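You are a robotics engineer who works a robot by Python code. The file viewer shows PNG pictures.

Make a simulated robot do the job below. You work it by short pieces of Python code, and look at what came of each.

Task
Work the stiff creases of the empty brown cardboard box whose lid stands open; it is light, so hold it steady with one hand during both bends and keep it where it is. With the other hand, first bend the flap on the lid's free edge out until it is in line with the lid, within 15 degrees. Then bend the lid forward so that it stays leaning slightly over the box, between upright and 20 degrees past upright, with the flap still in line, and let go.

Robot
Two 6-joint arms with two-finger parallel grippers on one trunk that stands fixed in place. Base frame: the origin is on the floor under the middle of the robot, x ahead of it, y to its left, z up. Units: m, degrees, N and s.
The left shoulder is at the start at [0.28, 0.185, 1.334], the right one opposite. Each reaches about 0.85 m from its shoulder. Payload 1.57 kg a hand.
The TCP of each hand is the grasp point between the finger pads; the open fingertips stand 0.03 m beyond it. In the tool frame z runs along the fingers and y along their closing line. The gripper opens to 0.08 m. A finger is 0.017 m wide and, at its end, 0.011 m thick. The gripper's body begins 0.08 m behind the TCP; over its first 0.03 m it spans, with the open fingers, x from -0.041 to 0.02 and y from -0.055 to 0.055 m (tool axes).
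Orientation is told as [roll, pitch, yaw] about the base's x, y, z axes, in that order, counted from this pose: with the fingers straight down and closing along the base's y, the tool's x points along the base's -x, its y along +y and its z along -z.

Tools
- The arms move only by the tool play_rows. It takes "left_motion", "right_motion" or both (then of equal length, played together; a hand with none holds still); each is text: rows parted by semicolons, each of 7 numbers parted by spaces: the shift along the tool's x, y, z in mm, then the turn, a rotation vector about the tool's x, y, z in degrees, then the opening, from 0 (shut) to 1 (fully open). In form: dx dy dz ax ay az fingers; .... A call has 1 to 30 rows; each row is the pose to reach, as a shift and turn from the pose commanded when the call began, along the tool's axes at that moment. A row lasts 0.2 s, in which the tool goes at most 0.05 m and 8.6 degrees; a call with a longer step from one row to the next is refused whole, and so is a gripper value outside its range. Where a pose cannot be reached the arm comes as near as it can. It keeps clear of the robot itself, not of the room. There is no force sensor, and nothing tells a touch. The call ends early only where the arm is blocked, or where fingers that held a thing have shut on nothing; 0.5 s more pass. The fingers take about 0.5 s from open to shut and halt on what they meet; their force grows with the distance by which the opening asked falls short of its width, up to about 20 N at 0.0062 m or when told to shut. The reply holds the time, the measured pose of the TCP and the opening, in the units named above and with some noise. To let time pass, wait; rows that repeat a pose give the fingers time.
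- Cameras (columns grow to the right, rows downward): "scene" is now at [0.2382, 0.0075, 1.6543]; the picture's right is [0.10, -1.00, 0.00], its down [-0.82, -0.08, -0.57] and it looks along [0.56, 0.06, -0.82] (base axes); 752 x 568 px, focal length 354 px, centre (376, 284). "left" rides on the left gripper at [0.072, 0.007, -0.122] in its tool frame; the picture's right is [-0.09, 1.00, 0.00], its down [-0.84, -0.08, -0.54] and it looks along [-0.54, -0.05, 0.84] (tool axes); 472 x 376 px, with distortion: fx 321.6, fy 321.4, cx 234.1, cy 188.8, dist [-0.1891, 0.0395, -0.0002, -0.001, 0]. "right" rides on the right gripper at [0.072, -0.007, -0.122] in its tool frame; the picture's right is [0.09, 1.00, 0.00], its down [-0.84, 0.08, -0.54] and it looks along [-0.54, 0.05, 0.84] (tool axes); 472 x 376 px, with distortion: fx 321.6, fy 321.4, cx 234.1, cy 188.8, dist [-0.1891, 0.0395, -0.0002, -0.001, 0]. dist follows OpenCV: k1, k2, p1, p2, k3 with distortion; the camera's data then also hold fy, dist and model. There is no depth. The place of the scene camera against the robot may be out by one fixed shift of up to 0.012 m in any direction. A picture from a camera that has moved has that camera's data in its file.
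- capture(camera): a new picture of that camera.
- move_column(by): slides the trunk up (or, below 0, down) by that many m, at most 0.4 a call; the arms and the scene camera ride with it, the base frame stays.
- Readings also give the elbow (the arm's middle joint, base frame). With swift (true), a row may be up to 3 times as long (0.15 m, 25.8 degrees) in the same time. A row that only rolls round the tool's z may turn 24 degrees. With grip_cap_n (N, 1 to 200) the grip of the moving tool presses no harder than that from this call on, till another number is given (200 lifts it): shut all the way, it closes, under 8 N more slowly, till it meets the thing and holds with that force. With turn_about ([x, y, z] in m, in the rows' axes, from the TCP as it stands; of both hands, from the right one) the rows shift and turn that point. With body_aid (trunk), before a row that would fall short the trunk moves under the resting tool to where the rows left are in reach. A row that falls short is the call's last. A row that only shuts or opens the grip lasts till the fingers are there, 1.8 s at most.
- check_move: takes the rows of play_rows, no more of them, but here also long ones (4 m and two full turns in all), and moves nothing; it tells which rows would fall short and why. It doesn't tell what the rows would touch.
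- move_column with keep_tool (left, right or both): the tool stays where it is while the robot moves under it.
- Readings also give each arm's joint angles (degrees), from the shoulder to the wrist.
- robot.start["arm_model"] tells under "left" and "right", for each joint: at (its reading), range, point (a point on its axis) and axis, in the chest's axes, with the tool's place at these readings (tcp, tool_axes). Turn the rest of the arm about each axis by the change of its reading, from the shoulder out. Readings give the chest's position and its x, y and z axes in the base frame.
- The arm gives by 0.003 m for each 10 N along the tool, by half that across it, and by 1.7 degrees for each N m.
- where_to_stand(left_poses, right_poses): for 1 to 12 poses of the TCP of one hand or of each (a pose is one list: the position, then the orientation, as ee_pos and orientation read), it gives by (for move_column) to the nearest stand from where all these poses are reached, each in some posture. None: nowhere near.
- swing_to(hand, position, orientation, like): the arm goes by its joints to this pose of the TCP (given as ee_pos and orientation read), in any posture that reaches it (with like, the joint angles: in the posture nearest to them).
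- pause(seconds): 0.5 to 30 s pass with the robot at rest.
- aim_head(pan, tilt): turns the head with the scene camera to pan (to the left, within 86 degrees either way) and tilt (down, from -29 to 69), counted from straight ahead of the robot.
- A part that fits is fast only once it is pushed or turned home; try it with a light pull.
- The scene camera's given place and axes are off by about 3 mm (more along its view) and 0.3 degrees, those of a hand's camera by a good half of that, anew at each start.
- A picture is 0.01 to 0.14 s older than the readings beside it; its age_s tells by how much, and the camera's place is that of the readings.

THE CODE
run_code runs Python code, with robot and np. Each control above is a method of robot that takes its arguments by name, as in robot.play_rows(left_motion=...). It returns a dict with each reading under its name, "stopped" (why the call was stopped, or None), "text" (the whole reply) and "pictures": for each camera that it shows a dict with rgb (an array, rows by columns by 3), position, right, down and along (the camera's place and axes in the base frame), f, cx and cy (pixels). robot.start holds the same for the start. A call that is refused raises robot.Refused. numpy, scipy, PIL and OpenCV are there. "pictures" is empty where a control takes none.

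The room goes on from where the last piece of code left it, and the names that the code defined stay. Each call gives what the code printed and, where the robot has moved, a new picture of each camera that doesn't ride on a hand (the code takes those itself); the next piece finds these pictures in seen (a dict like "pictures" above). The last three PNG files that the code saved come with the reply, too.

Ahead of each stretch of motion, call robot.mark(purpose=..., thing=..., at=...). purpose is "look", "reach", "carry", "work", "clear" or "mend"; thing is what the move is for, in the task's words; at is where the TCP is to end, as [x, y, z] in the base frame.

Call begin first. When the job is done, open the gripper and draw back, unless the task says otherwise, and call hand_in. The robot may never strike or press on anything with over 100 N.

Request:
begin()

```text
The code runs in /workdir/runs/start0.
time_s: 0.0
left_ee_pos: [0.5761, 0.197, 1.4133]
left_orientation: [0.1, 0.0, 0.0]
left_grip_width: 0.0798
left_joint angles: [2.5, -5.5, 0.0, 107.7, 0.0, 77.8, -2.5]
left_elbow: [0.2826, 0.1857, 1.6671]
right_ee_pos: [0.5807, -0.1825, 1.3694]
right_orientation: [0.0, -0.1, -0.1]
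right_grip_width: 0.0801
right_joint angles: [-0.6, -3.4, 0.0, 114.0, 0.0, 69.4, 0.7]
right_elbow: [0.2975, -0.1828, 1.662]
trunk travel left (down, up): [-0.929, 0.061]
chest position: [0.2795, -0.0001, 1.3346]
chest axes: [[1.0, -0.0004, -0.0001], [0.0004, 1.0, 0.0], [0.0001, 0.0, 1.0]]
head pan, tilt: [5.6, 55.5]
at 0 s; pictures: scene
```

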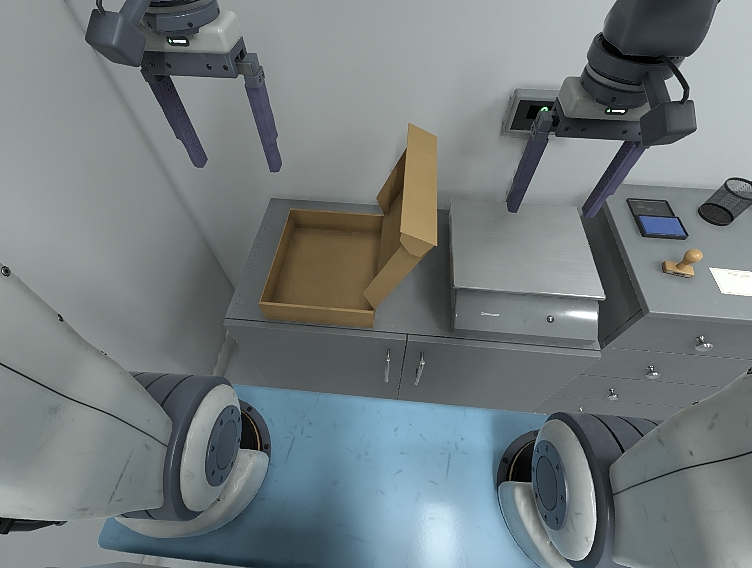

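```python
from PIL import Image
import json
s=robot.start
print(s.keys())
print(s['arm_model'])
P=s['pictures']['scene']
print({k:v for k,v in P.items() if k!='rgb'})
im=Image.fromarray(P['rgb']); im.crop((220,100,520,360)).resize((1200,1040),Image.LANCZOS).save('a.png')
L=robot.capture(camera='left'); R=robot.capture(camera='right')
print(L['text'])
L0=L['pictures']['left'];R0=R['pictures']['right']
Image.fromarray(L0['rgb']).resize((944,752),Image.LANCZOS).save('l.png')
Image.fromarray(R0['rgb']).resize((944,752),Image.LANCZOS).save('r.png')
for p in (L0,R0): print({k:v for k,v in p.items() if k!='rgb'})
```

```text
dict_keys(['stopped', 'text', 'time_s', 'left_ee_pos', 'left_orientation', 'left_grip_width', 'left_joint angles', 'left_elbow', 'right_ee_pos', 'right_orientation', 'right_grip_width', 'right_joint angles', 'right_elbow', 'trunk travel left (down, up)', 'chest position', 'chest axes', 'head pan, tilt', 'pictures', 'arm_model'])
{'left': {'at': [2.53, -5.47, 0.0, 107.65, -0.01, 77.82, -2.55], 'range': [[-112.0, 112.0], [-18.0, 155.0], [0.0, 0.0], [2.0, 147.0], [-164.0, 164.0], [-115.0, 115.0], [-172.0, 172.0]], 'point': [[-0.0001, 0.185, -0.0999], [-0.0001, 0.185, 0.0001], [-0.0095, 0.1846, 0.0982], [0.0039, 0.1852, 0.3306], [0.1024, 0.1895, 0.3456], [0.2959, 0.1981, 0.3038], [0.2959, 0.1981, 0.2338]], 'axis': [[-0.0001, 0.0, 1.0], [-0.0441, 0.999, 0.0], [0.0, 0.0, 0.0], [-0.0441, 0.999, 0.0], [-0.9765, -0.0431, 0.211], [-0.0441, 0.999, 0.0001], [0.0001, -0.0001, 1.0]], 'slides': [False, False, False, False, False, False, False], 'tcp': [0.2959, 0.1981, 0.0788], 'tool_axes': [[-1.0, 0.0004, 0.0001], [0.0004, 1.0, 0.0001], [-0.0001, 0.0001, -1.0]]}, 'right': {'at': [-0.6, -3.42, 0.0, 114.03, -0.01, 69.38, 0.67], 'range': [[-112.0, 112.0], [-18.0, 155.0], [0.0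, 0.0], [2.0, 147.0], [-164.0, 164.0], [-115.0, 115.0], [-172.0, 172.0]], 'point': [[-0.0001, -0.185, -0.0999], [-0.0001, -0.185, 0.0001], [-0.006, -0.1851, 0.0985], [0.0157, -0.1848, 0.3302], [0.1155, -0.1838, 0.3306], [0.3009, -0.1818, 0.2609], [0.301, -0.1818, 0.1909]], 'axis': [[0.0001, 0.0, -1.0], [-0.0105, 0.9999, 0.0], [0.0, 0.0, 0.0], [-0.0105, 0.9999, 0.0], [0.936, 0.0098, -0.352], [-0.0106, 0.9999, -0.0001], [0.0003, -0.0001, -1.0]], 'slides': [False, False, False, False, False, False, False], 'tcp': [0.301, -0.1819, 0.0359], 'tool_axes': [[-1.0, 0.0011, -0.0003], [0.0011, 1.0, -0.0001], [0.0003, -0.0001, -1.0]]}}
{'position': array([0.2382, 0.0075, 1.6543]), 'right': array([ 0.0969, -0.9953,  0.    ]), 'down': array([-0.8198, -0.0798, -0.567 ]), 'along': array([ 0.5644,  0.055 , -0.8237]), 'f': 354.5, 'cx': 376.0, 'cy': 284.0, 'age_s': 0.049}
taken
{'position': array([0.5026, 0.2051, 1.5338]), 'right': array([9.390e-02, 9.956e-01, 6.000e-04]), 'down': array([ 0.8371, -0.0792,  0.5413]), 'along': array([ 0.539 , -0.0504, -0.8408]), 'f': 321.6, 'cx': 234.1, 'cy': 188.8, 'fy': 321.4, 'dist': array([-0.1891,  0.0395, -0.0002, -0.001 ,  0.    ]), 'model': 'radial', 'age_s': 0.021}
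{'position': array([ 0.5091, -0.189 ,  1.4918]), 'right': array([-9.070e-02,  9.959e-01, -6.000e-04]), 'down': array([0.8379, 0.0766, 0.5405]), 'along': array([ 0.5384,  0.0485, -0.8413]), 'f': 321.6, 'cx': 234.1, 'cy': 188.8, 'fy': 321.4, 'dist': array([-0.1891,  0.0395, -0.0002, -0.001 ,  0.    ]), 'model': 'radial', 'age_s': 0.037}
at 0 s; pictures: a.png, l.png, r.png
```

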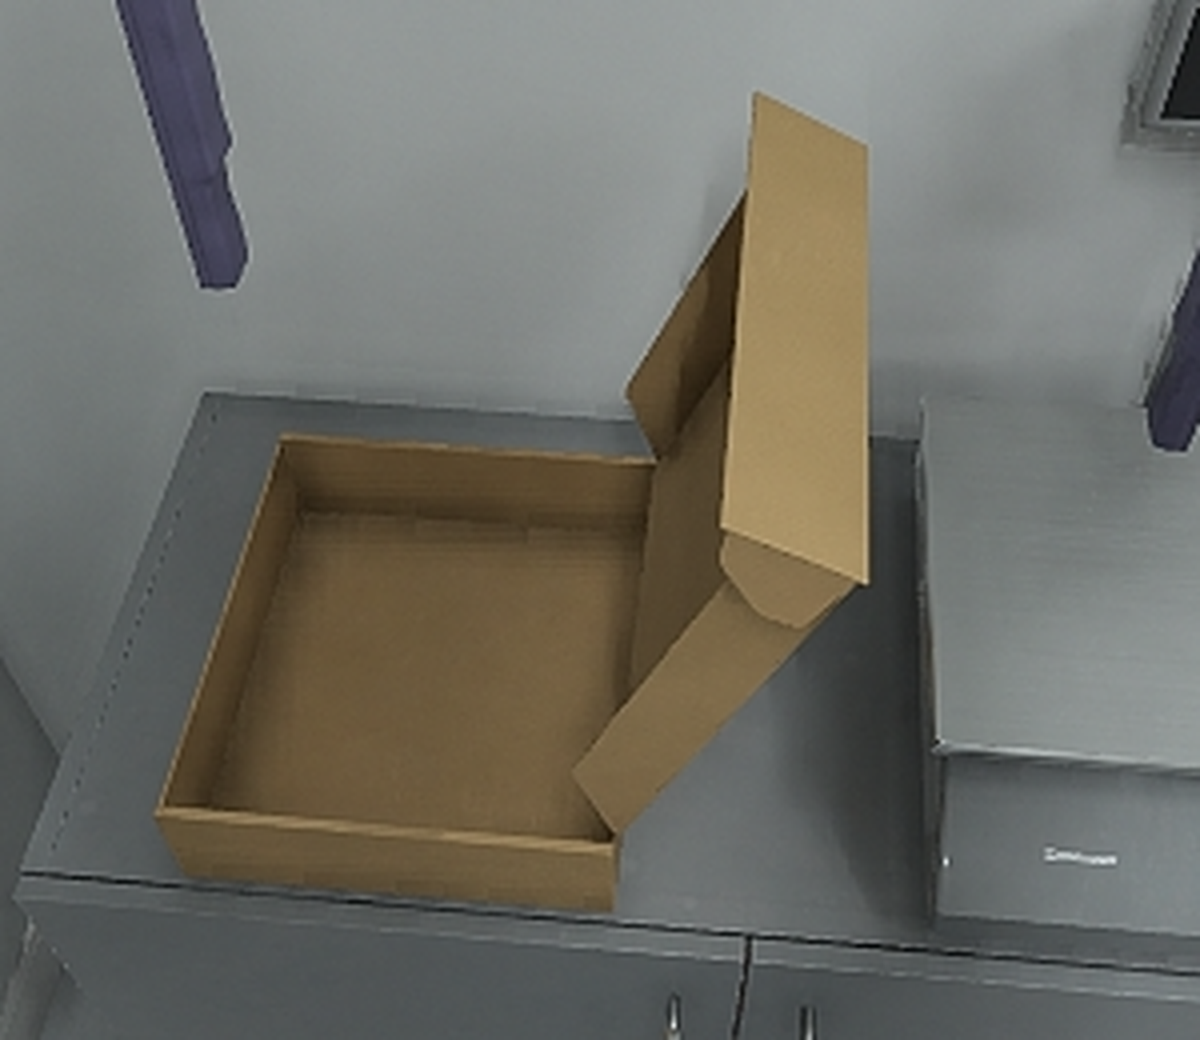

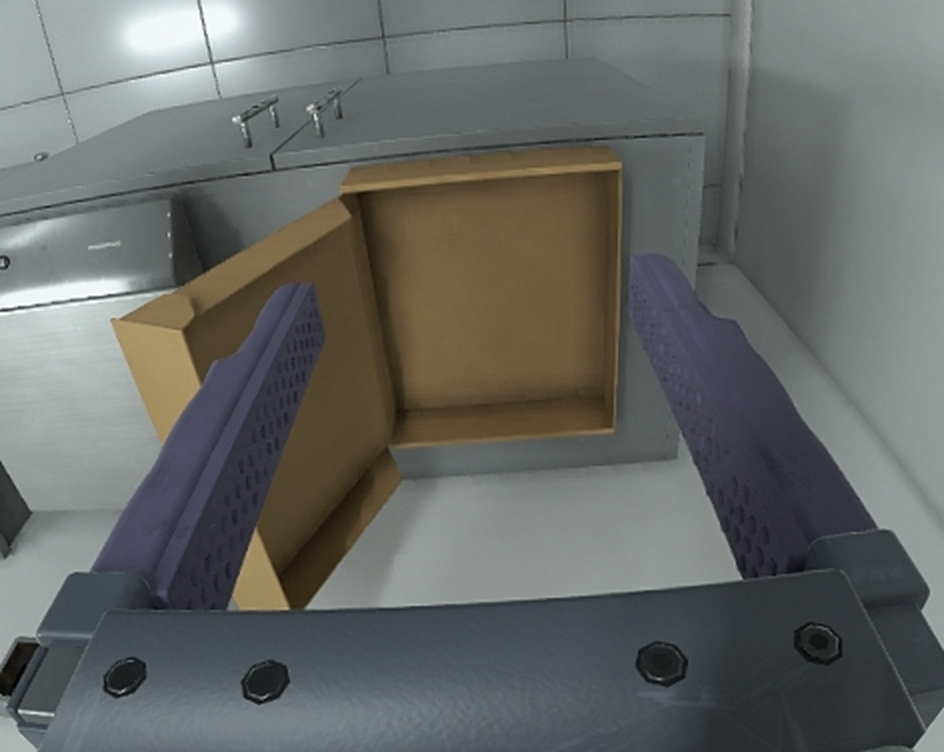

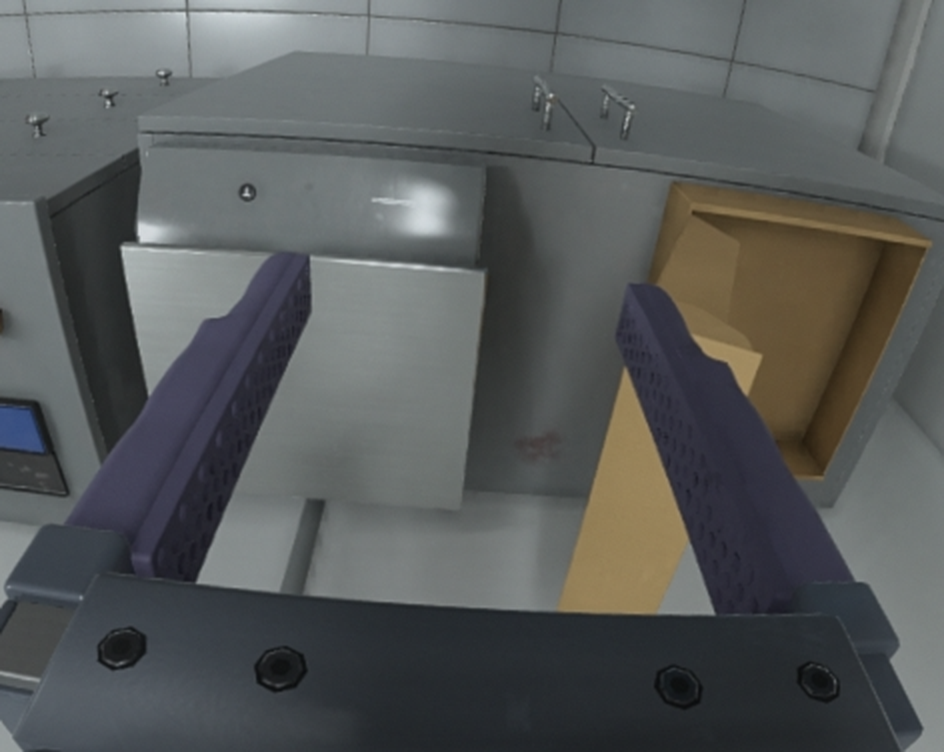

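```python
import cv2
from scipy.spatial.transform import Rotation as Rot
def ray(p,uv):
    u,v=uv
    if 'dist' in p:
        K=np.array([[p['f'],0,p['cx']],[0,p['fy'],p['cy']],[0,0,1]])
        x,y=cv2.undistortPointsIter(np.array([[[u,v]]],float),K,np.array(p['dist']),None,None,(3,100,1e-9))[0,0]
    else: x,y=(u-p['cx'])/p['f'],(v-p['cy'])/p['f']
    d=x*p['right']+y*p['down']+p['along']
    return np.array(p['position']),d/np.linalg.norm(d)
def proj(p,X):
    X=np.atleast_2d(X)-p['position']
    c=np.stack([X@p['right'],X@p['down'],X@p['along']],1)
    if 'dist' in p:
        K=np.array([[p['f'],0,p['cx']],[0,p['fy'],p['cy']],[0,0,1]])
        return cv2.projectPoints(c,np.zeros(3),np.zeros(3),K,np.array(p['dist']))[0][:,0]
    return np.stack([c[:,0]/c[:,2]*p['f']+p['cx'],c[:,1]/c[:,2]*p['f']+p['cy']],1)
def tri(*obs):
    A=np.zeros((3,3));b=np.zeros(3)
    for p,uv in obs:
        o,d=ray(p,uv);M=np.eye(3)-np.outer(d,d);A+=M;b+=M@o
    X=np.linalg.solve(A,b)
    return X,[np.round(proj(p,X)[0]-uv,1) for p,uv in obs]
def onplane(p,uv,ax,val):
    o,d=ray(p,uv);return o+d*(val-o[ax])/d[ax]
def zoom(p,box,k,name,pts=None):
    im=Image.fromarray(p['rgb']).crop(box);im=im.resize((im.width*k,im.height*k),Image.BICUBIC)
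    a=np.array(im)
    if pts is not None:
        for u,v in proj(p,pts):
            cv2.circle(a,(int((u+.5-box[0])*k),int((v+.5-box[1])*k)),3,(255,0,0),-1)
    Image.fromarray(a).save(name)
np.set_printoptions(precision=4,suppress=True)
S0=P
def sc(u,v): return (220+u/4-.5,100+v/4-.5)
def h2(u,v): return (u/2-.5,v/2-.5)
for n,o in dict(
 NL=[(S0,sc(157,813)),(L0,h2(622,163)),(R0,h2(931,242))],
 FL=[(S0,sc(281,436)),(L0,h2(615,432)),(R0,h2(823,478))],
 NR=[(S0,sc(618,848)),(L0,h2(341,187))],
 FR=[(S0,sc(655,460)),(L0,h2(392,447))],
 NRb=[(S0,sc(613,910)),(L0,h2(350,169)),(R0,h2(673,182))],
 NLb=[(S0,sc(187,873)),(L0,h2(610,146))],
 lidN=[(S0,sc(868,583)),(L0,h2(111,320))],
 flapN=[(S0,sc(722,527)),(L0,h2(184,329)),(R0,h2(762,354))],
 sideN=[(S0,sc(572,770)),(L0,h2(351,219)),(R0,h2(739,241))],
 sideF=[(S0,sc(626,393)),(L0,h2(401,479))],
 cabNL=[(S0,sc(22,872)),(L0,h2(704,135))],
 cabFL=[(S0,sc(205,393)),(L0,h2(678,459))],
 cabMid=[(S0,sc(750,936)),(L0,h2(273,169)),(R0,h2(593,163))],
 ).items():
    print(n,*tri(*o))
zoom(L0,(30,50,330,320),4,'l.png');zoom(R0,(270,70,472,320),4,'r.png');zoom(S0,(350,200,460,340),8,'a.png')
```

```text
NL [0.6777 0.3477 0.8778] [array([1.5, 1.9]), array([0.5, 0.8]), array([1.5, 1.4])]
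FL [1.0275 0.3502 0.8728] [array([1.6, 1.5]), array([1. , 0.1]), array([1. , 1.5])]
NR [0.6723 0.0573 0.8966] [array([-1. ,  0.9]), array([-1. ,  1.3])]
FR [0.9981 0.061  0.9076] [array([-0.3,  0.5]), array([-0.3,  0.6])]
NRb [0.6752 0.0542 0.806 ] [array([1.7, 1.5]), array([0.5, 0.5]), array([1.8, 1.3])]
NLb [0.6709 0.345  0.8218] [array([-0.1,  0. ]), array([-0.1,  0.1])]
lidN [ 0.6717 -0.0607  1.1603] [array([-0.4,  0.5]), array([-0.4,  0.8])]
flapN [0.6779 0.0034 1.1788] [array([1.9, 2.6]), array([0.9, 2.2]), array([2.8, 1.3])]
sideN [0.6865 0.0781 0.9546] [array([2.1, 2. ]), array([0.7, 0.1]), array([2.1, 2.4])]
sideF [0.9868 0.0809 0.9811] [array([-0.2,  0.3]), array([-0.2,  0.4])]
cabNL [0.6634 0.4545 0.8192] [array([ 0.8, -0.3]), array([ 0.7, -0.5])]
cabFL [1.12   0.4515 0.8314] [array([-0.1,  0.1]), array([-0.1,  0.1])]
cabMid [ 0.6659 -0.0372  0.8023] [array([1.4, 1.7]), array([0.1, 1. ]), array([1.9, 1.2])]
at 0 s; pictures: l.png, r.png, a.png
```

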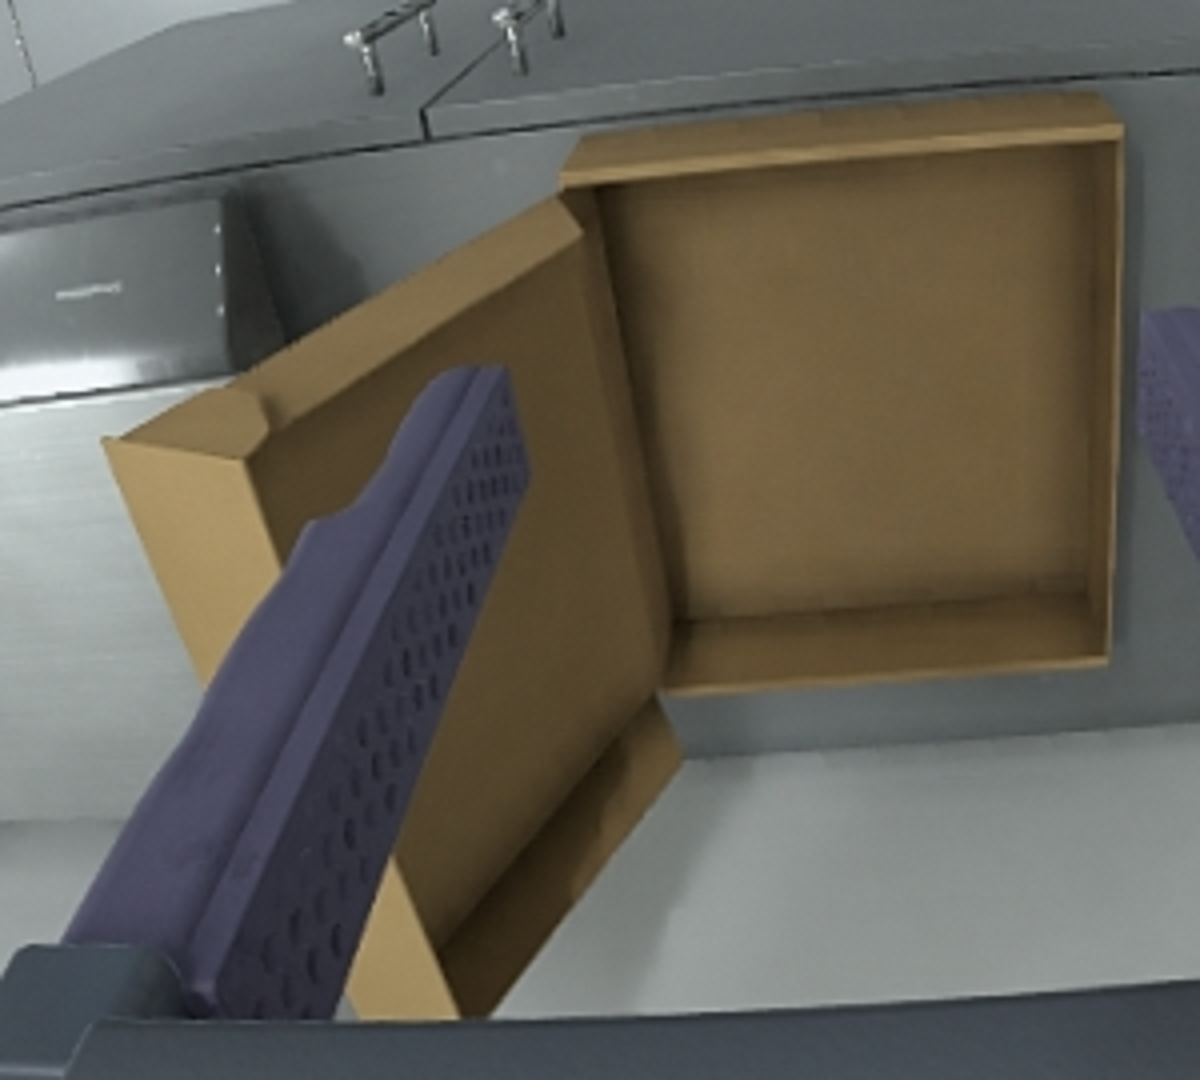

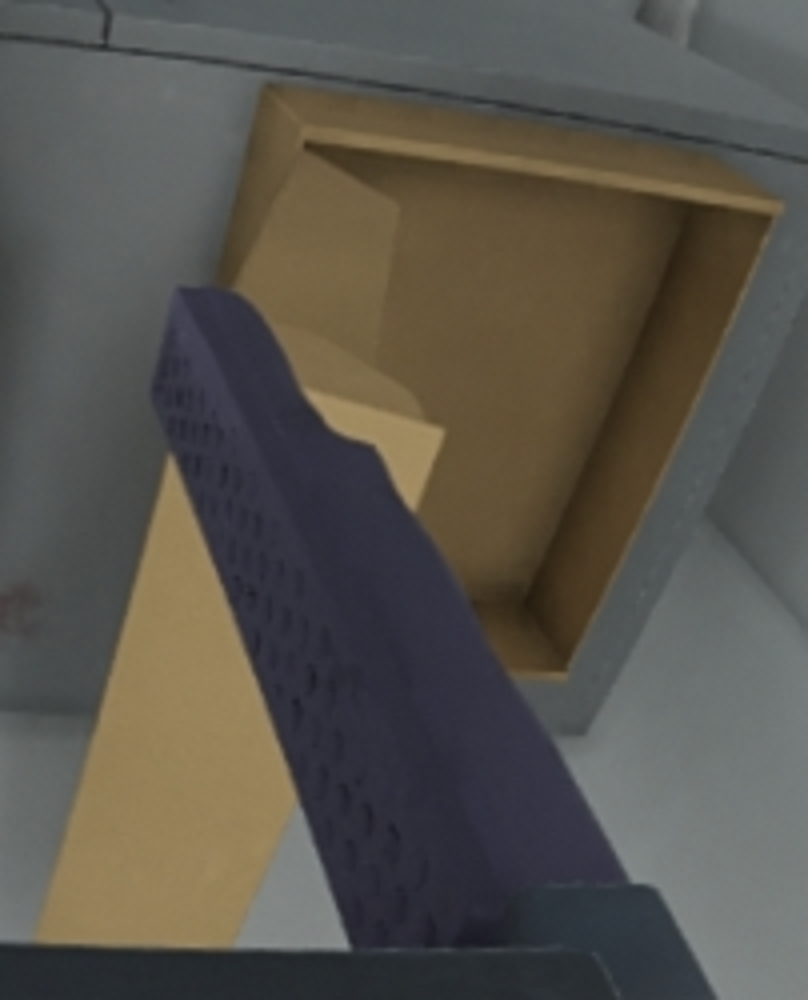

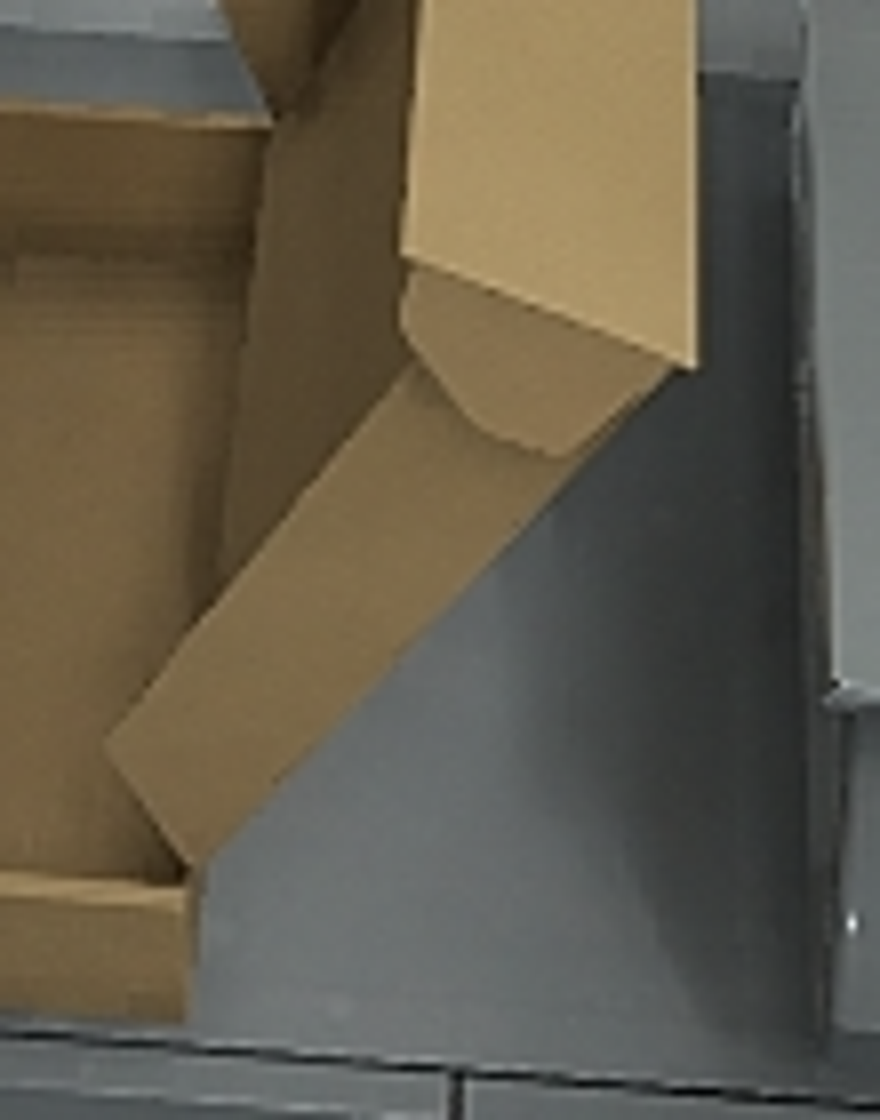

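```python
zoom(S0,(180,135,300,185),10,'a.png');zoom(S0,(495,180,615,230),10,'b.png');zoom(S0,(360,110,460,230),8,'c.png')
def Rtool(o): return Rot.from_euler('xyz',o,degrees=True).as_matrix()@np.diag([-1,1,-1.])
for h in('left','right'):
    p=np.array(s[h+'_ee_pos']);Rm=Rtool(s[h+'_orientation'])
    for sg in (1,-1):
        print(h,sg,proj(S0,[p+Rm@np.array([x,sg*y,.03]) for x,y in[(.0085,.04),(.0085,.051),(-.0085,.04),(-.0085,.051)]]).round(1).tolist())
```

```text
left 1 [[210.8, 170.7], [201.8, 170.1], [215.8, 161.8], [207.0, 161.2]]
left -1 [[276.7, 175.1], [285.9, 175.7], [280.3, 165.9], [289.3, 166.5]]
right 1 [[522.4, 216.8], [513.4, 216.1], [520.7, 207.2], [511.8, 206.6]]
right -1 [[588.8, 221.4], [598.0, 222.0], [585.6, 211.6], [594.6, 212.2]]
at 0 s; pictures: a.png, b.png, c.png
```

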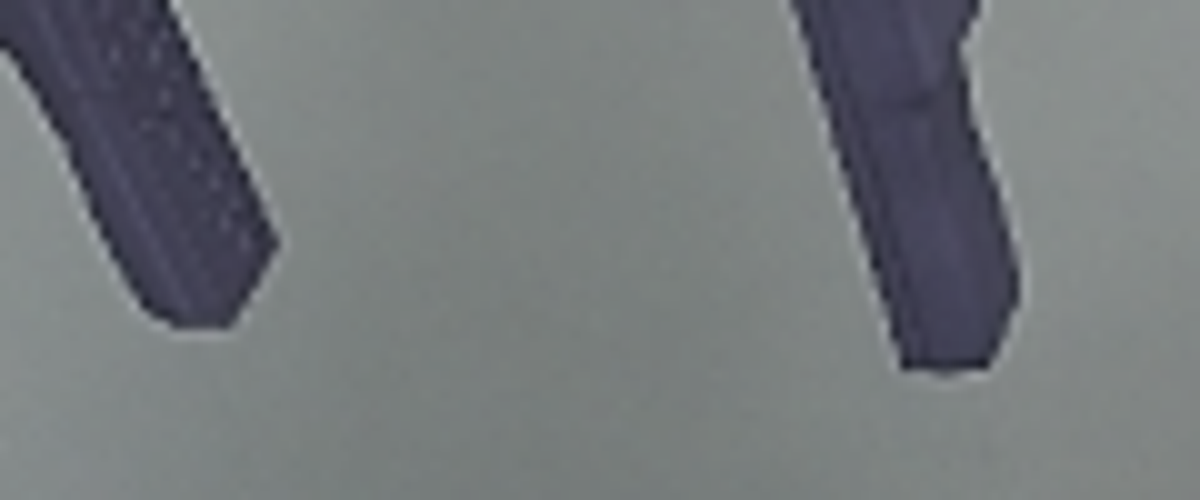

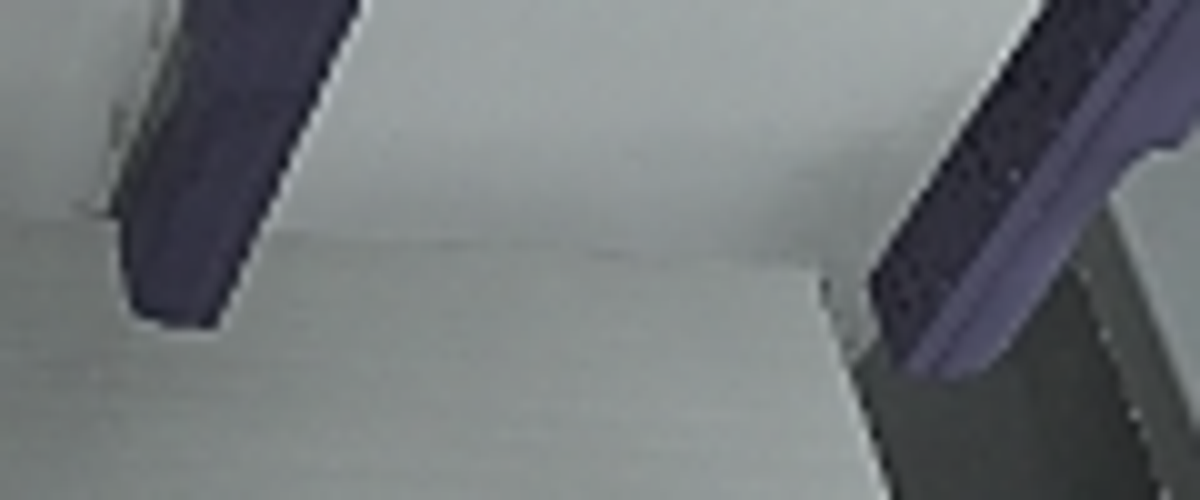

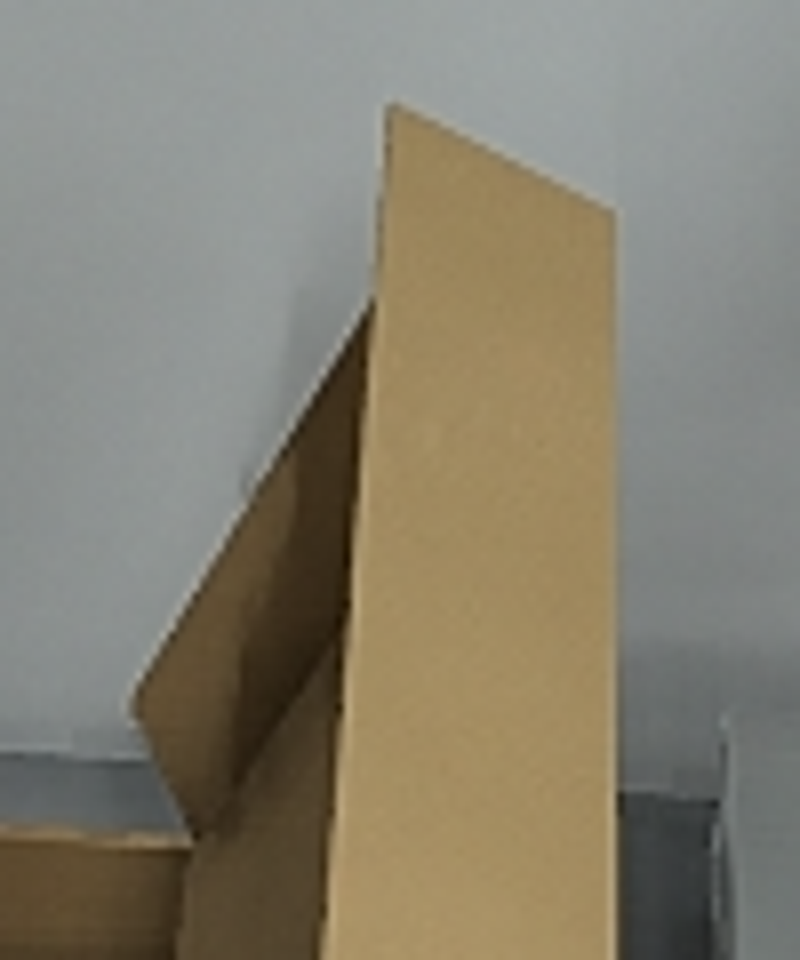

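```python
from scipy.optimize import least_squares
def adj(p,dp,dr,local=False):
    q=dict(p);C=np.stack([p['right'],p['down'],p['along']],1)
    Rm=C@Rot.from_rotvec(dr).as_matrix()
    q['right'],q['down'],q['along']=Rm.T
    q['position']=p['position']+(C@dp if local else dp);return q
def Z(x0,y0,k): return lambda u,v:(x0+u/k-.5,y0+v/k-.5)
z1=Z(350,200,8);z2=Z(360,110,8);zl=Z(30,50,4);zr=Z(270,70,4);za=Z(180,135,10);zb=Z(495,180,10)
obsS=dict(NL=sc(157,815),FL=sc(281,435),NLb=sc(187,873),NRb=z1(190,1020),NR=z1(200,903),lidN=z1(698,371),flapN=z1(402,254),flapF=z2(390,100),lidF=z2(618,211),sideN=z1(104,741),sideF=z2(130,710),cabNL=sc(22,872),cabFL=sc(205,393),cabMid=z1(457,1072),
 f1=za(232,330),f2=za(902,372),f3=zb(220,330),f4=zb(900,375),f5=za(280,242),f6=zb(868,280))
obsL=dict(NL=zl(1124,124),NLb=zl(1103,92),NR=zl(560,175),NRb=zl(583,137),FL=zl(1110,665),lidN=zl(102,438),flapN=zl(246,461),sideN=zl(583,232),sideF=zl(684,759),cabNL=h2(704,135),cabFL=h2(678,459),cabMid=zl(427,140))
obsR=dict(NRb=zr(267,85),NR=zr(302,128),NL=zr(783,203),FL=zr(568,679),flapN=zr(445,429),sideN=zr(399,208),NLb=zr(708,150),cabMid=zr(106,46))
def model(b):
    x0,y0,z0,yaw,W,D,H,Ll,la,Lf,fa,ins=b[:12]
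    Rm=Rot.from_euler('z',yaw).as_matrix();O=np.array([x0,y0,z0])
    c=np.array([0,Ll*np.sin(la),H+Ll*np.cos(la)]);f=c+np.array([0,Lf*np.sin(la+fa),Lf*np.cos(la+fa)])
    ex=np.array([1.,0,0])
    m=dict(NRb=[0,0,0],NR=[0,0,H],NL=[0,D,H],NLb=[0,D,0],FL=[W,D,H],FR=[W,0,H],lidN=c+ins*ex,lidF=c+(W-ins)*ex,flapN=f+ins*ex,flapF=f+(W-ins)*ex)
    return {k:O+Rm@np.array(v) for k,v in m.items()}
def tip(h,x,y): return np.array(s[h+'_ee_pos'])+Rtool(s[h+'_orientation'])@np.array([x,y,.03])
fix=dict(f1=tip('left',.0085,.04),f2=tip('left',.0085,-.04),f3=tip('right',.0085,.04),f4=tip('right',.0085,-.04),f5=tip('left',-.0085,.04),f6=tip('right',-.0085,-.04))
def unpack(v):
    m=model(v[:12]);m.update(fix)
    m['sideN']=v[12:15];m['sideF']=v[15:18]
    m['cabNL']=np.r_[v[18:20],v[2]];m['cabFL']=np.r_[v[20:22],v[2]];m['cabMid']=np.r_[v[22:24],v[2]]
    c=v[24:].reshape(3,6)
    return m,[adj(p,c[i,:3],c[i,3:],i>0) for i,p in enumerate((S0,L0,R0))],c
def res(v):
    m,cams,c=unpack(v);r=[]
    for cam,o in zip(cams,(obsS,obsL,obsR)):
        for k,uv in o.items(): r+=list((proj(cam,m[k])[0]-uv)/(1. if k in fix else .5))
    r+=list(c[0,:3]/.007)+list(c[0,3:]/.005)+list(c[1:,:3].ravel()/.002)+list(c[1:,3:].ravel()/.0035)
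    return np.array(r)
v0=np.r_[.675,.055,.81,0,.34,.29,.07,.29,-.4,.067,1.7,0,.686,.078,.95,.99,.08,.97,.66,.45,1.12,.45,.66,-.037,np.zeros(18)]
sol=least_squares(res,v0);v=sol.x
sd=np.sqrt(np.diag(np.linalg.inv(sol.jac.T@sol.jac)))
print(v[:12],sd[:12],np.degrees(v[[3,8,10]]),sol.cost,sep='\n')
M,cams,CC=unpack(v);print(CC)
for k in M: print(k,M[k])
print(sol.fun.round(1))
B0=v[:12].copy()
```

```text
[ 0.6771  0.0506  0.8021  0.0011  0.3476  0.2935  0.0763  0.2955 -0.423
  0.0776  1.5712  0.0003]
[0.0023 0.0012 0.0049 0.0024 0.0022 0.0019 0.0015 0.0021 0.0042 0.0011
 0.0111 0.0008]
[  0.0606 -24.2337  90.024 ]
26.35776401529274
[[-0.     -0.008  -0.004  -0.0018 -0.0011  0.0027]
 [-0.0013  0.0013  0.0014 -0.0006 -0.0019 -0.003 ]
 [ 0.0005 -0.0004 -0.0002 -0.0031 -0.      0.0031]]
NRb [0.6771 0.0506 0.8021]
NR [0.6771 0.0506 0.8784]
NL [0.6767 0.344  0.8784]
NLb [0.6767 0.344  0.8021]
FL [1.0244 0.3444 0.8784]
FR [1.0247 0.0509 0.8784]
lidN [ 0.6775 -0.0707  1.1479]
lidF [ 1.0245 -0.0704  1.1479]
flapN [0.6775 0.     1.1797]
flapF [1.0244 0.0004 1.1797]
f1 [0.5676 0.2371 1.3834]
f2 [0.5676 0.1571 1.3832]
f3 [ 0.5723 -0.1425  1.3394]
f4 [ 0.5722 -0.2225  1.3394]
f5 [0.5846 0.2371 1.3834]
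f6 [ 0.5892 -0.2225  1.3394]
sideN [0.6861 0.0751 0.9555]
sideF [1.0097 0.0749 0.9552]
cabNL [0.6688 0.4555 0.8021]
cabFL [1.1457 0.458  0.8021]
cabMid [ 0.6665 -0.0398  0.8021]
[-0.5  0.6  0.5 -0.6 -0.1  0.7  0.4  0.1 -2.7  1.   0.4 -0.5 -0.1 -0.1
 -0.3  0.1 -0.4  0.2  0.6  0.2  0.6 -1.1  1.  -0.4 -0.5 -0.1  0.8 -0.
  0.3 -0.2 -0.4 -0.3  0.8  0.4 -0.4  0.3  0.7 -0.3 -0.4  0.   1.   0.6
 -2.7  0.1 -0.6  0.  -0.1  0.4  0.8 -0.   0.  -0.3 -0.2  0.2  0.3  1.1
  0.4 -1.   0.8 -0.5 -0.4  0.   0.3 -0.6 -2.4  0.1  1.  -0.1 -0.1 -0.6
 -0.2 -0.4  0.  -0.3  0.5 -1.   1.1  2.4  0.2  0.5 -0.  -1.1 -0.6 -0.4
 -0.2  0.5 -0.7  0.6  0.7  0.2 -0.2 -0.1 -0.2 -0.6 -0.9 -0.9 -0.   0.9]
at 0 s; pictures: none, as the robot has not moved
```

```python
Sc=cams[0]
print('room corner',onplane(Sc,(62,0),0,1.15),onplane(Sc,(235,290),0,1.15))
print('metal box',tri((cams[0],sc(937,743)),(cams[2],h2(487,268))))
AM=s['arm_model'];chest=np.array(s['chest position'])
def fk(h,q,ch=None):
    ch=chest if ch is None else ch
    a=AM[h];Rm=np.eye(3);t=np.zeros(3);pts=[]
    for i in range(7):
        p=np.array(a['point'][i]);ax=np.array(a['axis'][i]);pts.append(Rm@p+t+ch)
        if np.linalg.norm(ax)<.5: continue
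        Ri=Rot.from_rotvec(ax/np.linalg.norm(ax)*np.radians(q[i]-a['at'][i])).as_matrix()
        t=t+Rm@(p-Ri@p);Rm=Rm@Ri
    return Rm@np.array(a['tcp'])+t+ch,Rm@np.array(a['tool_axes']).T,np.array(pts)
def ik(h,p,Rm,q0):
    idx=[0,1,3,4,5,6];rg=np.array(AM[h]['range'])[idx]
    def f(x):
        q=np.zeros(7);q[idx]=x;pp,RR,_=fk(h,q)
        return np.r_[(pp-p)*1000,np.degrees(Rot.from_matrix(RR.T@Rm).as_rotvec())*3]
    r=least_squares(f,np.clip(np.array(q0,float)[idx],rg[:,0]+.01,rg[:,1]-.01),bounds=(rg[:,0],rg[:,1]))
    q=np.zeros(7);q[idx]=r.x;return q,np.linalg.norm(r.fun)
D=np.diag([-1,1,-1.])
def Rfb(phi,beta): return (Rot.from_euler('x',-phi,degrees=True)*Rot.from_euler('y',-beta,degrees=True)).as_matrix()@D
def fd(phi): return np.array([0,np.sin(np.radians(phi)),np.cos(np.radians(phi))])
def interp(p0,R0_,p1,R1,t): return p0+(p1-p0)*t,R0_@Rot.from_rotvec(Rot.from_matrix(R0_.T@R1).as_rotvec()*t).as_matrix()
ql,e=ik('left',np.array([.75,.343,.85]),Rfb(0,42),s['left_joint angles']);print('left',ql,e);PL=fk('left',ql)[2];print(PL)
def segd(A,B):
    a=np.concatenate([np.linspace(A[i],A[i+1],15) for i in range(len(A)-1)]);b=np.concatenate([np.linspace(B[i],B[i+1],15) for i in range(len(B)-1)])
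    return np.linalg.norm(a[:,None]-b[None],axis=2).min()
for beta in (35,45):
    print('beta',beta);q=s['right_joint angles'];cr=np.array([.77,-.0695,1.147])
    Rg=Rfb(65.8,beta);pg=cr+.052*fd(65.8);pp=pg-.085*Rg[:,2]
    for t in np.linspace(0,1,6):
        q,e=ik('right',*interp(np.array(s['right_ee_pos']),D,pp,Rg,t),q);print(' app',q.round(0),round(e,1),segd(PL,fk('right',q)[2]).round(3))
    for phi in np.arange(65.8,-80,-15):
        q,e=ik('right',cr+.052*fd(phi),Rfb(phi,beta),q);print(round(phi),q.round(0),round(e,1),fk('right',q)[2][5],segd(PL,fk('right',q)[2]).round(3))
```

```text
room corner [1.15   0.8017 1.3538] [1.15   0.8036 0.1633]
metal box (array([ 0.7554, -0.1473,  0.9108]), [array([0.6, 0.7]), array([0.7, 0.9])])
left [ 26.2936  88.2209   0.      93.3672 -25.5423 -43.4331  -1.0248] 1.8372764614390876e-12
[[0.2794 0.1849 1.2347]
 [0.2794 0.1849 1.3347]
 [0.3677 0.2285 1.3378]
 [0.5749 0.3309 1.3094]
 [0.6043 0.3454 1.2153]
 [0.5994 0.343  1.0172]
 [0.6463 0.343  0.9652]]
beta 35
 app [ -1.  -3.   0. 114.  -0.  69.   1.] 0.0 0.37
 app [-18.   2.   0. 117. -16.  60.  22.] 0.0 0.37
 app [-31.  12.   0. 116. -34.  58.  43.] 0.0 0.346
 app [-41.  26.   0. 110. -48.  63.  59.] 0.0 0.254
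 app [-48.  41.   0. 100. -59.  72.  67.] 0.0 0.171
 app [-52.  58.   0.  84. -67.  83.  68.] 0.0 0.124
66 [-42.  60.   0.  87. -75.  76.  71.] 0.0 [0.641  0.1461 1.2439] 0.2
51 [-40.  50.   0.  95. -73.  63.  76.] 0.0 [0.641  0.1136 1.2964] 0.225
36 [-35.  42.   0. 103. -73.  49.  81.] 0.0 [0.641  0.0687 1.3387] 0.265
21 [-29.  35.   0. 110. -74.  33.  86.] 0.0 [0.641  0.0144 1.3679] 0.317
6 [-21.  30.   0. 116. -81.  17.  95.] 0.0 [ 0.641  -0.0456  1.3821] 0.364
-9 [-12.  28.   0. 120.  -6.  -4.  21.] 0.0 [ 0.6409 -0.1072  1.3803] 0.368
-24 [ -3.  30.   0. 122. -61. -20.  77.] 0.0 [ 0.641  -0.1664  1.3626] 0.37
-39 [  5.  35.   0. 122. -68. -38.  83.] 0.0 [ 0.641  -0.2189  1.3301] 0.37
-54 [ 12.  43.   0. 120. -71. -54.  86.] 0.0 [ 0.641  -0.2612  1.2853] 0.37
-69 [ 16.  52.   0. 116. -73. -69.  90.] 0.0 [ 0.641  -0.2904  1.2309] 0.37
beta 45
 app [ -1.  -3.   0. 114.  -0.  69.   1.] 0.0 0.37
 app [-17.   0.   0. 119. -17.  57.  21.] 0.0 0.37
 app [-32.   9.   0. 120. -38.  53.  45.] 0.0 0.342
 app [-42.  22.   0. 117. -56.  58.  65.] 0.0 0.25
 app [-49.  38.   0. 110. -68.  67.  76.] 0.0 0.172
 app [-53.  54.   0.  98. -77.  78.  79.] 0.0 0.138
66 [-43.  57.   0.  97. -87.  73.  81.] 0.0 [0.6109 0.1231 1.2335] 0.212
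51 [-40.  49.   0. 104. -88.  61.  90.] 0.0 [0.6109 0.0941 1.2804] 0.231
36 [-36.  41.   0. 111. -92.  49. 100.] 0.0 [0.6109 0.054  1.3182] 0.264
21 [ -30.   34.    0.  118. -102.   36.  114.] 0.0 [0.611  0.0055 1.3444] 0.308
6 [ -22.   30.    0.  123. -126.   24.  141.] 0.0 [ 0.611  -0.0481  1.3571] 0.357
-9 [ -16.   28.    0.  125. -154.   19.  172.] 11.9 [ 0.6152 -0.0878  1.3623] 0.367
-24 [ -14.   28.    0.  121. -146.    9.  172.] 49.0 [ 0.633  -0.0971  1.3781] 0.368
-39 [  3.  35.   0. 129. -44. -45.  62.] 0.0 [ 0.6109 -0.2029  1.3106] 0.37
-54 [ 10.  43.   0. 127. -53. -59.  72.] 0.0 [ 0.6109 -0.2407  1.2705] 0.37
-69 [ 14.  52.   0. 123. -58. -73.  79.] 0.0 [ 0.6109 -0.2669  1.222 ] 0.37
at 0 s; pictures: none, as the robot has not moved
```

```python
from scipy.interpolate import CubicSpline
cmd={h:(np.array(s[h+'_ee_pos']),D.copy()) for h in('left','right')}
def rows(h,poses):
    p0,R0_=cmd[h];out=[]
    for p,Rm,g in poses:
        out.append(' '.join('%.2f'%x for x in np.r_[R0_.T@(p-p0)*1000,np.degrees(Rot.from_matrix(R0_.T@Rm).as_rotvec())])+' %.3f'%g)
    return '; '.join(out)
def steps(h,poses):
    pr=[cmd[h]]+[x[:2] for x in poses]
    return max(np.linalg.norm(a[0]-b[0]) for a,b in zip(pr,pr[1:])),max(np.degrees(Rot.from_matrix(a[1].T@b[1]).magnitude()) for a,b in zip(pr,pr[1:]))
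def play(left=None,right=None,check=False,**kw):
    a={}
    if left: a['left_motion']=rows('left',left)
    if right: a['right_motion']=rows('right',right)
    if check: return robot.check_move(**a)['text']
    global last
    last=robot.play_rows(**a,**kw)
    if left: cmd['left']=left[-1][:2]
    if right: cmd['right']=right[-1][:2]
    print(last['text']);return last
def ease(t): t=np.clip(t,0,1);return .5-.5*np.cos(np.pi*t)
def bez(P,t):
    P=[np.array(p,float) for p in P]
    while len(P)>1: P=[a+(b-a)*t for a,b in zip(P,P[1:])]
    return P[0]
RL=(Rot.from_euler('x',-42,degrees=True)*Rot.from_euler('z',-90,degrees=True)).as_matrix()@D
pL=np.array([.681,.275,.853]);BETA=18;cr=np.array([.78,-.0695,1.1468]);PH0=65.8
N=30;Lp=[];Rp=[]
fn=lambda r,n:cr+r*fd(PH0)+n*fd(PH0-90)
for i in range(1,N+1):
    t=ease(i/24)
    Lp.append((bez([cmd['left'][0],[.62,.30,1.25],[.681,.30,1.05],[.681,.29,.97],pL],t),interp(pL,D,pL,RL,ease(i/20))[1],1.-.3*ease(i/20)))
    t=ease((i-3)/27)
    Rp.append((bez([cmd['right'][0],[.70,-.04,1.33],fn(.17,.06)-[.03,0,0],fn(.17,-.005)-[.035,0,0],fn(.052,0)],t),Rfb(PH0*t,BETA*t),1.))
ql=s['left_joint angles'];qr=s['right_joint angles']
for a,b in zip(Lp,Rp):
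    ql,e1=ik('left',a[0],a[1],ql);qr,e2=ik('right',b[0],b[1],qr)
    A=np.vstack([fk('left',ql)[2],a[0]]);B=np.vstack([fk('right',qr)[2],b[0]])
    lo=b[0]+b[1]@[0,.04,.03]-cr;up=b[0]+b[1]@[0,-.04,.03]-cr
    print(ql.round(0),a[0].round(3),qr.round(0),round(e1+e2,1),segd(A,B).round(2),np.round([lo@fd(PH0),lo@fd(PH0-90),up@fd(PH0),up@fd(PH0-90)],3))
for phi in np.arange(65.8,-80,-10):
    qr,e=ik('right',cr+.052*fd(phi),Rfb(phi,BETA),qr);print(round(phi),qr.round(0),round(e,1))
print(steps('left',Lp),steps('right',Rp));print(play(Lp,Rp,check=True))
```

```text
[  3.  -5.   0. 108.   0.  77.  -3.] [0.577 0.199 1.411] [ -1.  -3.   0. 114.  -0.  69.   1.] 0.0 0.37 [ 0.012  0.206 -0.061  0.238]
[  4.  -5.   0. 109.   1.  75.  -7.] [0.579 0.204 1.402] [ -1.  -3.   0. 114.  -0.  69.   1.] 0.0 0.37 [ 0.012  0.206 -0.061  0.238]
[  7.  -4.   0. 112.   2.  71. -12.] [0.583 0.212 1.388] [ -1.  -3.   0. 114.  -0.  69.   1.] 0.0 0.37 [ 0.012  0.206 -0.061  0.238]
[ 10.  -3.   0. 114.   4.  67. -19.] [0.588 0.222 1.369] [ -1.  -3.   0. 114.  -0.  69.   1.] 0.0 0.37 [ 0.014  0.204 -0.059  0.237]
[ 13.  -1.   0. 117.   7.  61. -29.] [0.595 0.233 1.344] [ -3.  -2.   0. 113.  -1.  69.   3.] 0.0 0.37 [ 0.018  0.2   -0.055  0.234]
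[ 17.   2.   0. 120.  11.  55. -40.] [0.603 0.245 1.315] [ -5.  -1.   0. 113.  -2.  68.   6.] 0.0 0.37 [ 0.024  0.193 -0.047  0.229]
[ 20.   7.   0. 122.  16.  49. -54.] [0.612 0.257 1.281] [ -8.   1.   0. 111.  -4.  67.  10.] 0.0 0.37 [ 0.033  0.184 -0.038  0.221]
[ 23.  14.   0. 122.  23.  45. -70.] [0.622 0.267 1.245] [-12.   4.   0. 109.  -6.  67.  14.] 0.0 0.37 [ 0.044  0.173 -0.026  0.212]
[ 26.  21.   0. 122.  30.  41. -86.] [0.632 0.275 1.206] [-16.   7.   0. 107.  -9.  67.  19.] 0.0 0.37 [ 0.056  0.159 -0.012  0.201]
[  28.   29.    0.  119.   37.   40. -102.] [0.642 0.282 1.167] [-19.  11.   0. 103. -12.  67.  24.] 0.0 0.37 [0.068 0.143 0.003 0.189]
[  30.   37.    0.  116.   42.   40. -116.] [0.651 0.287 1.128] [-23.  15.   0. 100. -15.  68.  29.] 0.0 0.36 [0.082 0.126 0.018 0.175]
[  31.   45.    0.  111.   46.   41. -128.] [0.659 0.29  1.09 ] [-27.  20.   0.  95. -18.  69.  33.] 0.0 0.35 [0.094 0.108 0.033 0.16 ]
[  32.   53.    0.  106.   47.   43. -137.] [0.666 0.291 1.055] [-30.  25.   0.  91. -21.  71.  37.] 0.0 0.33 [0.106 0.089 0.048 0.145]
[  32.   60.    0.  100.   47.   46. -144.] [0.671 0.29  1.022] [-33.  30.   0.  86. -24.  73.  40.] 0.0 0.31 [0.116 0.07  0.062 0.129]
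[  32.   66.    0.   94.   47.   48. -149.] [0.675 0.289 0.992] [-35.  35.   0.  80. -27.  76.  43.] 0.0 0.29 [0.124 0.052 0.074 0.114]
[  32.   72.    0.   88.   46.   51. -152.] [0.678 0.287 0.965] [-38.  40.   0.  75. -30.  79.  45.] 0.0 0.27 [0.129 0.034 0.084 0.1  ]
[  32.   77.    0.   82.   45.   53. -155.] [0.679 0.285 0.94 ] [-39.  45.   0.  71. -33.  82.  46.] 0.0 0.26 [0.132 0.018 0.091 0.087]
[  32.   82.    0.   77.   44.   54. -156.] [0.68  0.283 0.919] [-41.  50.   0.  66. -36.  84.  47.] 0.0 0.24 [0.131 0.003 0.095 0.075]
[  32.   85.    0.   73.   44.   55. -157.] [0.681 0.281 0.9  ] [-42.  54.   0.  63. -39.  86.  48.] 0.0 0.23 [ 0.128 -0.009  0.096  0.064]
[  31.   88.    0.   70.   44.   56. -158.] [0.681 0.279 0.884] [-42.  57.   0.  60. -42.  88.  48.] 0.0 0.22 [ 0.121 -0.02   0.094  0.056]
[  31.   91.    0.   67.   44.   56. -157.] [0.681 0.277 0.871] [-43.  60.   0.  58. -44.  89.  49.] 0.0 0.22 [ 0.112 -0.028  0.089  0.049]
[  31.   92.    0.   66.   44.   56. -157.] [0.681 0.276 0.861] [-43.  63.   0.  58. -47.  90.  49.] 0.0 0.21 [ 0.101 -0.034  0.082  0.044]
[  31.   94.    0.   64.   44.   56. -157.] [0.681 0.275 0.855] [-43.  64.   0.  58. -50.  90.  50.] 0.0 0.21 [ 0.088 -0.038  0.074  0.041]
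[  31.   94.    0.   64.   44.   56. -157.] [0.681 0.275 0.853] [-42.  66.   0.  58. -52.  90.  50.] 0.0 0.21 [ 0.075 -0.04   0.064  0.039]
[  31.   94.    0.   64.   44.   56. -157.] [0.681 0.275 0.853] [-42.  67.   0.  59. -54.  90.  51.] 0.0 0.21 [ 0.061 -0.041  0.054  0.038]
[  31.   94.    0.   64.   44.   56. -157.] [0.681 0.275 0.853] [-41.  67.   0.  61. -56.  90.  52.] 0.0 0.22 [ 0.049 -0.042  0.044  0.038]
[  31.   94.    0.   64.   44.   56. -157.] [0.681 0.275 0.853] [-41.  68.   0.  62. -58.  89.  52.] 0.0 0.22 [ 0.038 -0.041  0.036  0.039]
[  31.   94.    0.   64.   44.   56. -157.] [0.681 0.275 0.853] [-40.  68.   0.  62. -59.  89.  53.] 0.0 0.23 [ 0.03  -0.041  0.029  0.039]
[  31.   94.    0.   64.   44.   56. -157.] [0.681 0.275 0.853] [-40.  68.   0.  63. -60.  89.  53.] 0.0 0.23 [ 0.025 -0.04   0.025  0.04 ]
[  31.   94.    0.   64.   44.   56. -157.] [0.681 0.275 0.853] [-40.  68.   0.  63. -60.  89.  53.] 0.0 0.23 [ 0.023 -0.04   0.023  0.04 ]
66 [-40.  68.   0.  63. -60.  89.  53.] 0.0
56 [-38.  61.   0.  70. -55.  80.  55.] 0.0
46 [-35.  54.   0.  77. -51.  71.  55.] 0.0
36 [-32.  48.   0.  84. -47.  61.  54.] 0.0
26 [-28.  42.   0.  89. -41.  51.  51.] 0.0
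16 [-24.  38.   0.  94. -33.  42.  45.] 0.0
6 [-18.  35.   0.  98. -20.  33.  33.] 0.0
-4 [-13.  33.   0. 101.   0.  27.  13.] 0.0
-14 [ -7.  33.   0. 104.  27.  26. -13.] 0.0
-24 [ -1.  34.   0. 105.  50.  30. -36.] 0.0
-34 [  4.  37.   0. 105.  64.  38. -51.] 0.0
-44 [  9.  41.   0. 105.  73.  47. -60.] 0.0
-54 [ 13.  47.   0. 103.  78.  57. -66.] 0.0
-64 [ 16.  53.   0. 100.  81.  67. -69.] 0.0
-74 [ 18.  60.   0.  96.  84.  76. -70.] 0.0
(np.float64(0.041071605796596425), np.float64(7.616695395755973)) (np.float64(0.027514936343581934), np.float64(3.966448964424766))
every row is in reach
at 0 s; pictures: scene
```

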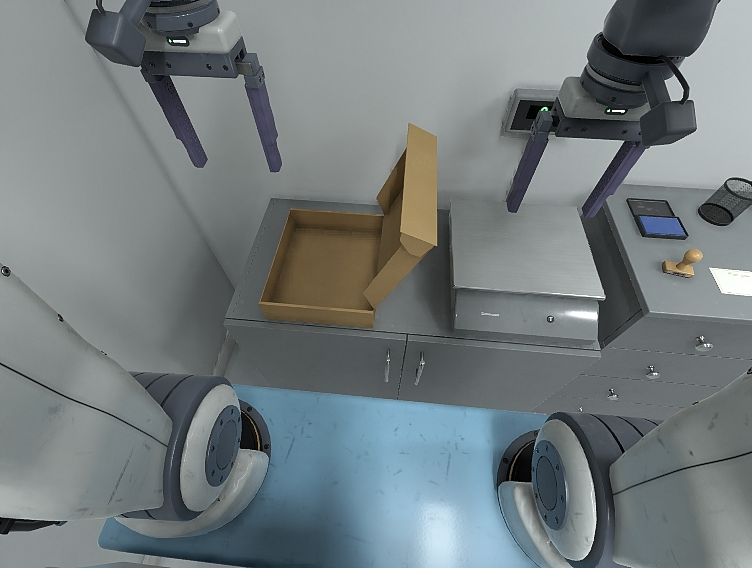

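```python
N=22;Lp=[];Rp=[]
pLpre=np.array([.681,.29,.925]);Rg=Rfb(PH0,BETA);pRpre=fn(.052,0)-.078*Rg[:,2]
for i in range(1,N+1):
    t=ease(i/20)
    Lp.append((bez([cmd['left'][0],[.62,.30,1.25],[.681,.30,1.05],pLpre],t),interp(pL,D,pL,RL,t)[1],1.-.35*t))
    t=ease((i-2)/20)
    Rp.append((bez([cmd['right'][0],[.69,-.04,1.33],fn(.135,.06)-[.03,0,0],pRpre],t),Rfb(PH0*t,BETA*t),1.-.35*t))
for b in Rp[8:]:
    lo=b[0]+b[1]@[0,.04*b[2]+.011,.03]-cr;print(np.round([lo@fd(PH0),lo@fd(PH0-90)],3),end='')
print(steps('left',Lp),steps('right',Rp))
robot.mark(purpose='reach',thing='near wall of the cardboard box (left hand) and the flap on the lid (right hand)',at=pLpre.tolist())
play(Lp,Rp)
def cap(c):
    p=robot.capture(camera=c)['pictures'][c];i=['scene','left','right'].index(c)
    return adj(p,CC[i,:3],CC[i,3:],i>0)
def edges(m,prs,n=12): return np.concatenate([np.linspace(m[a],m[b],n) for a,b in prs])
L1=cap('left');R1=cap('right')
zoom(L1,(0,0,472,376),2,'l.png',edges(M,[('NR','NL'),('NRb','NLb')]))
zoom(R1,(0,0,472,376),2,'r.png',np.vstack([edges(M,[('flapN','flapF'),('lidN','lidF')],24)[list(range(12))+list(range(24,36))]]))
```

```text
[0.079 0.119][0.089 0.099][0.096 0.078][0.102 0.059][0.106 0.04 ][0.108 0.023][0.108 0.008][ 0.107 -0.004][ 0.105 -0.015][ 0.103 -0.023][ 0.101 -0.029][ 0.099 -0.034][ 0.098 -0.036][ 0.098 -0.037](np.float64(0.04241710756332762), np.float64(7.616695395755973)) (np.float64(0.030011665258970144), np.float64(5.3356664203777875))
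time_s: 4.8
left_ee_pos: [0.6833, 0.2939, 0.9239]
left_orientation: [0.1, -42.3, -90.3]
left_grip_width: 0.0532
left_joint angles: [32.7, 81.9, 0.0, 74.8, 42.0, 57.5, -156.9]
left_elbow: [0.559, 0.3644, 1.3462]
right_ee_pos: [0.7562, 0.0463, 1.1989]
right_orientation: [-66.6, -7.3, 16.4]
right_grip_width: 0.052
right_joint angles: [-46.3, 70.9, 0.0, 50.3, -56.2, 98.7, 47.4]
right_elbow: [0.5023, 0.0475, 1.4069]
left joints allow a turn about the tool's z of: [10.0, -330.0]
right joints allow a turn about the tool's z of: [120.0, -220.0]
trunk travel left (down, up): [-0.929, 0.061]
chest position: [0.2796, 0.0002, 1.3345]
chest axes: [[1.0, 0.0, -0.0001], [0.0, 1.0, -0.0001], [0.0001, 0.0001, 1.0]]
head pan, tilt: [5.6, 55.5]
at 5 s; pictures: scene, l.png, r.png
```

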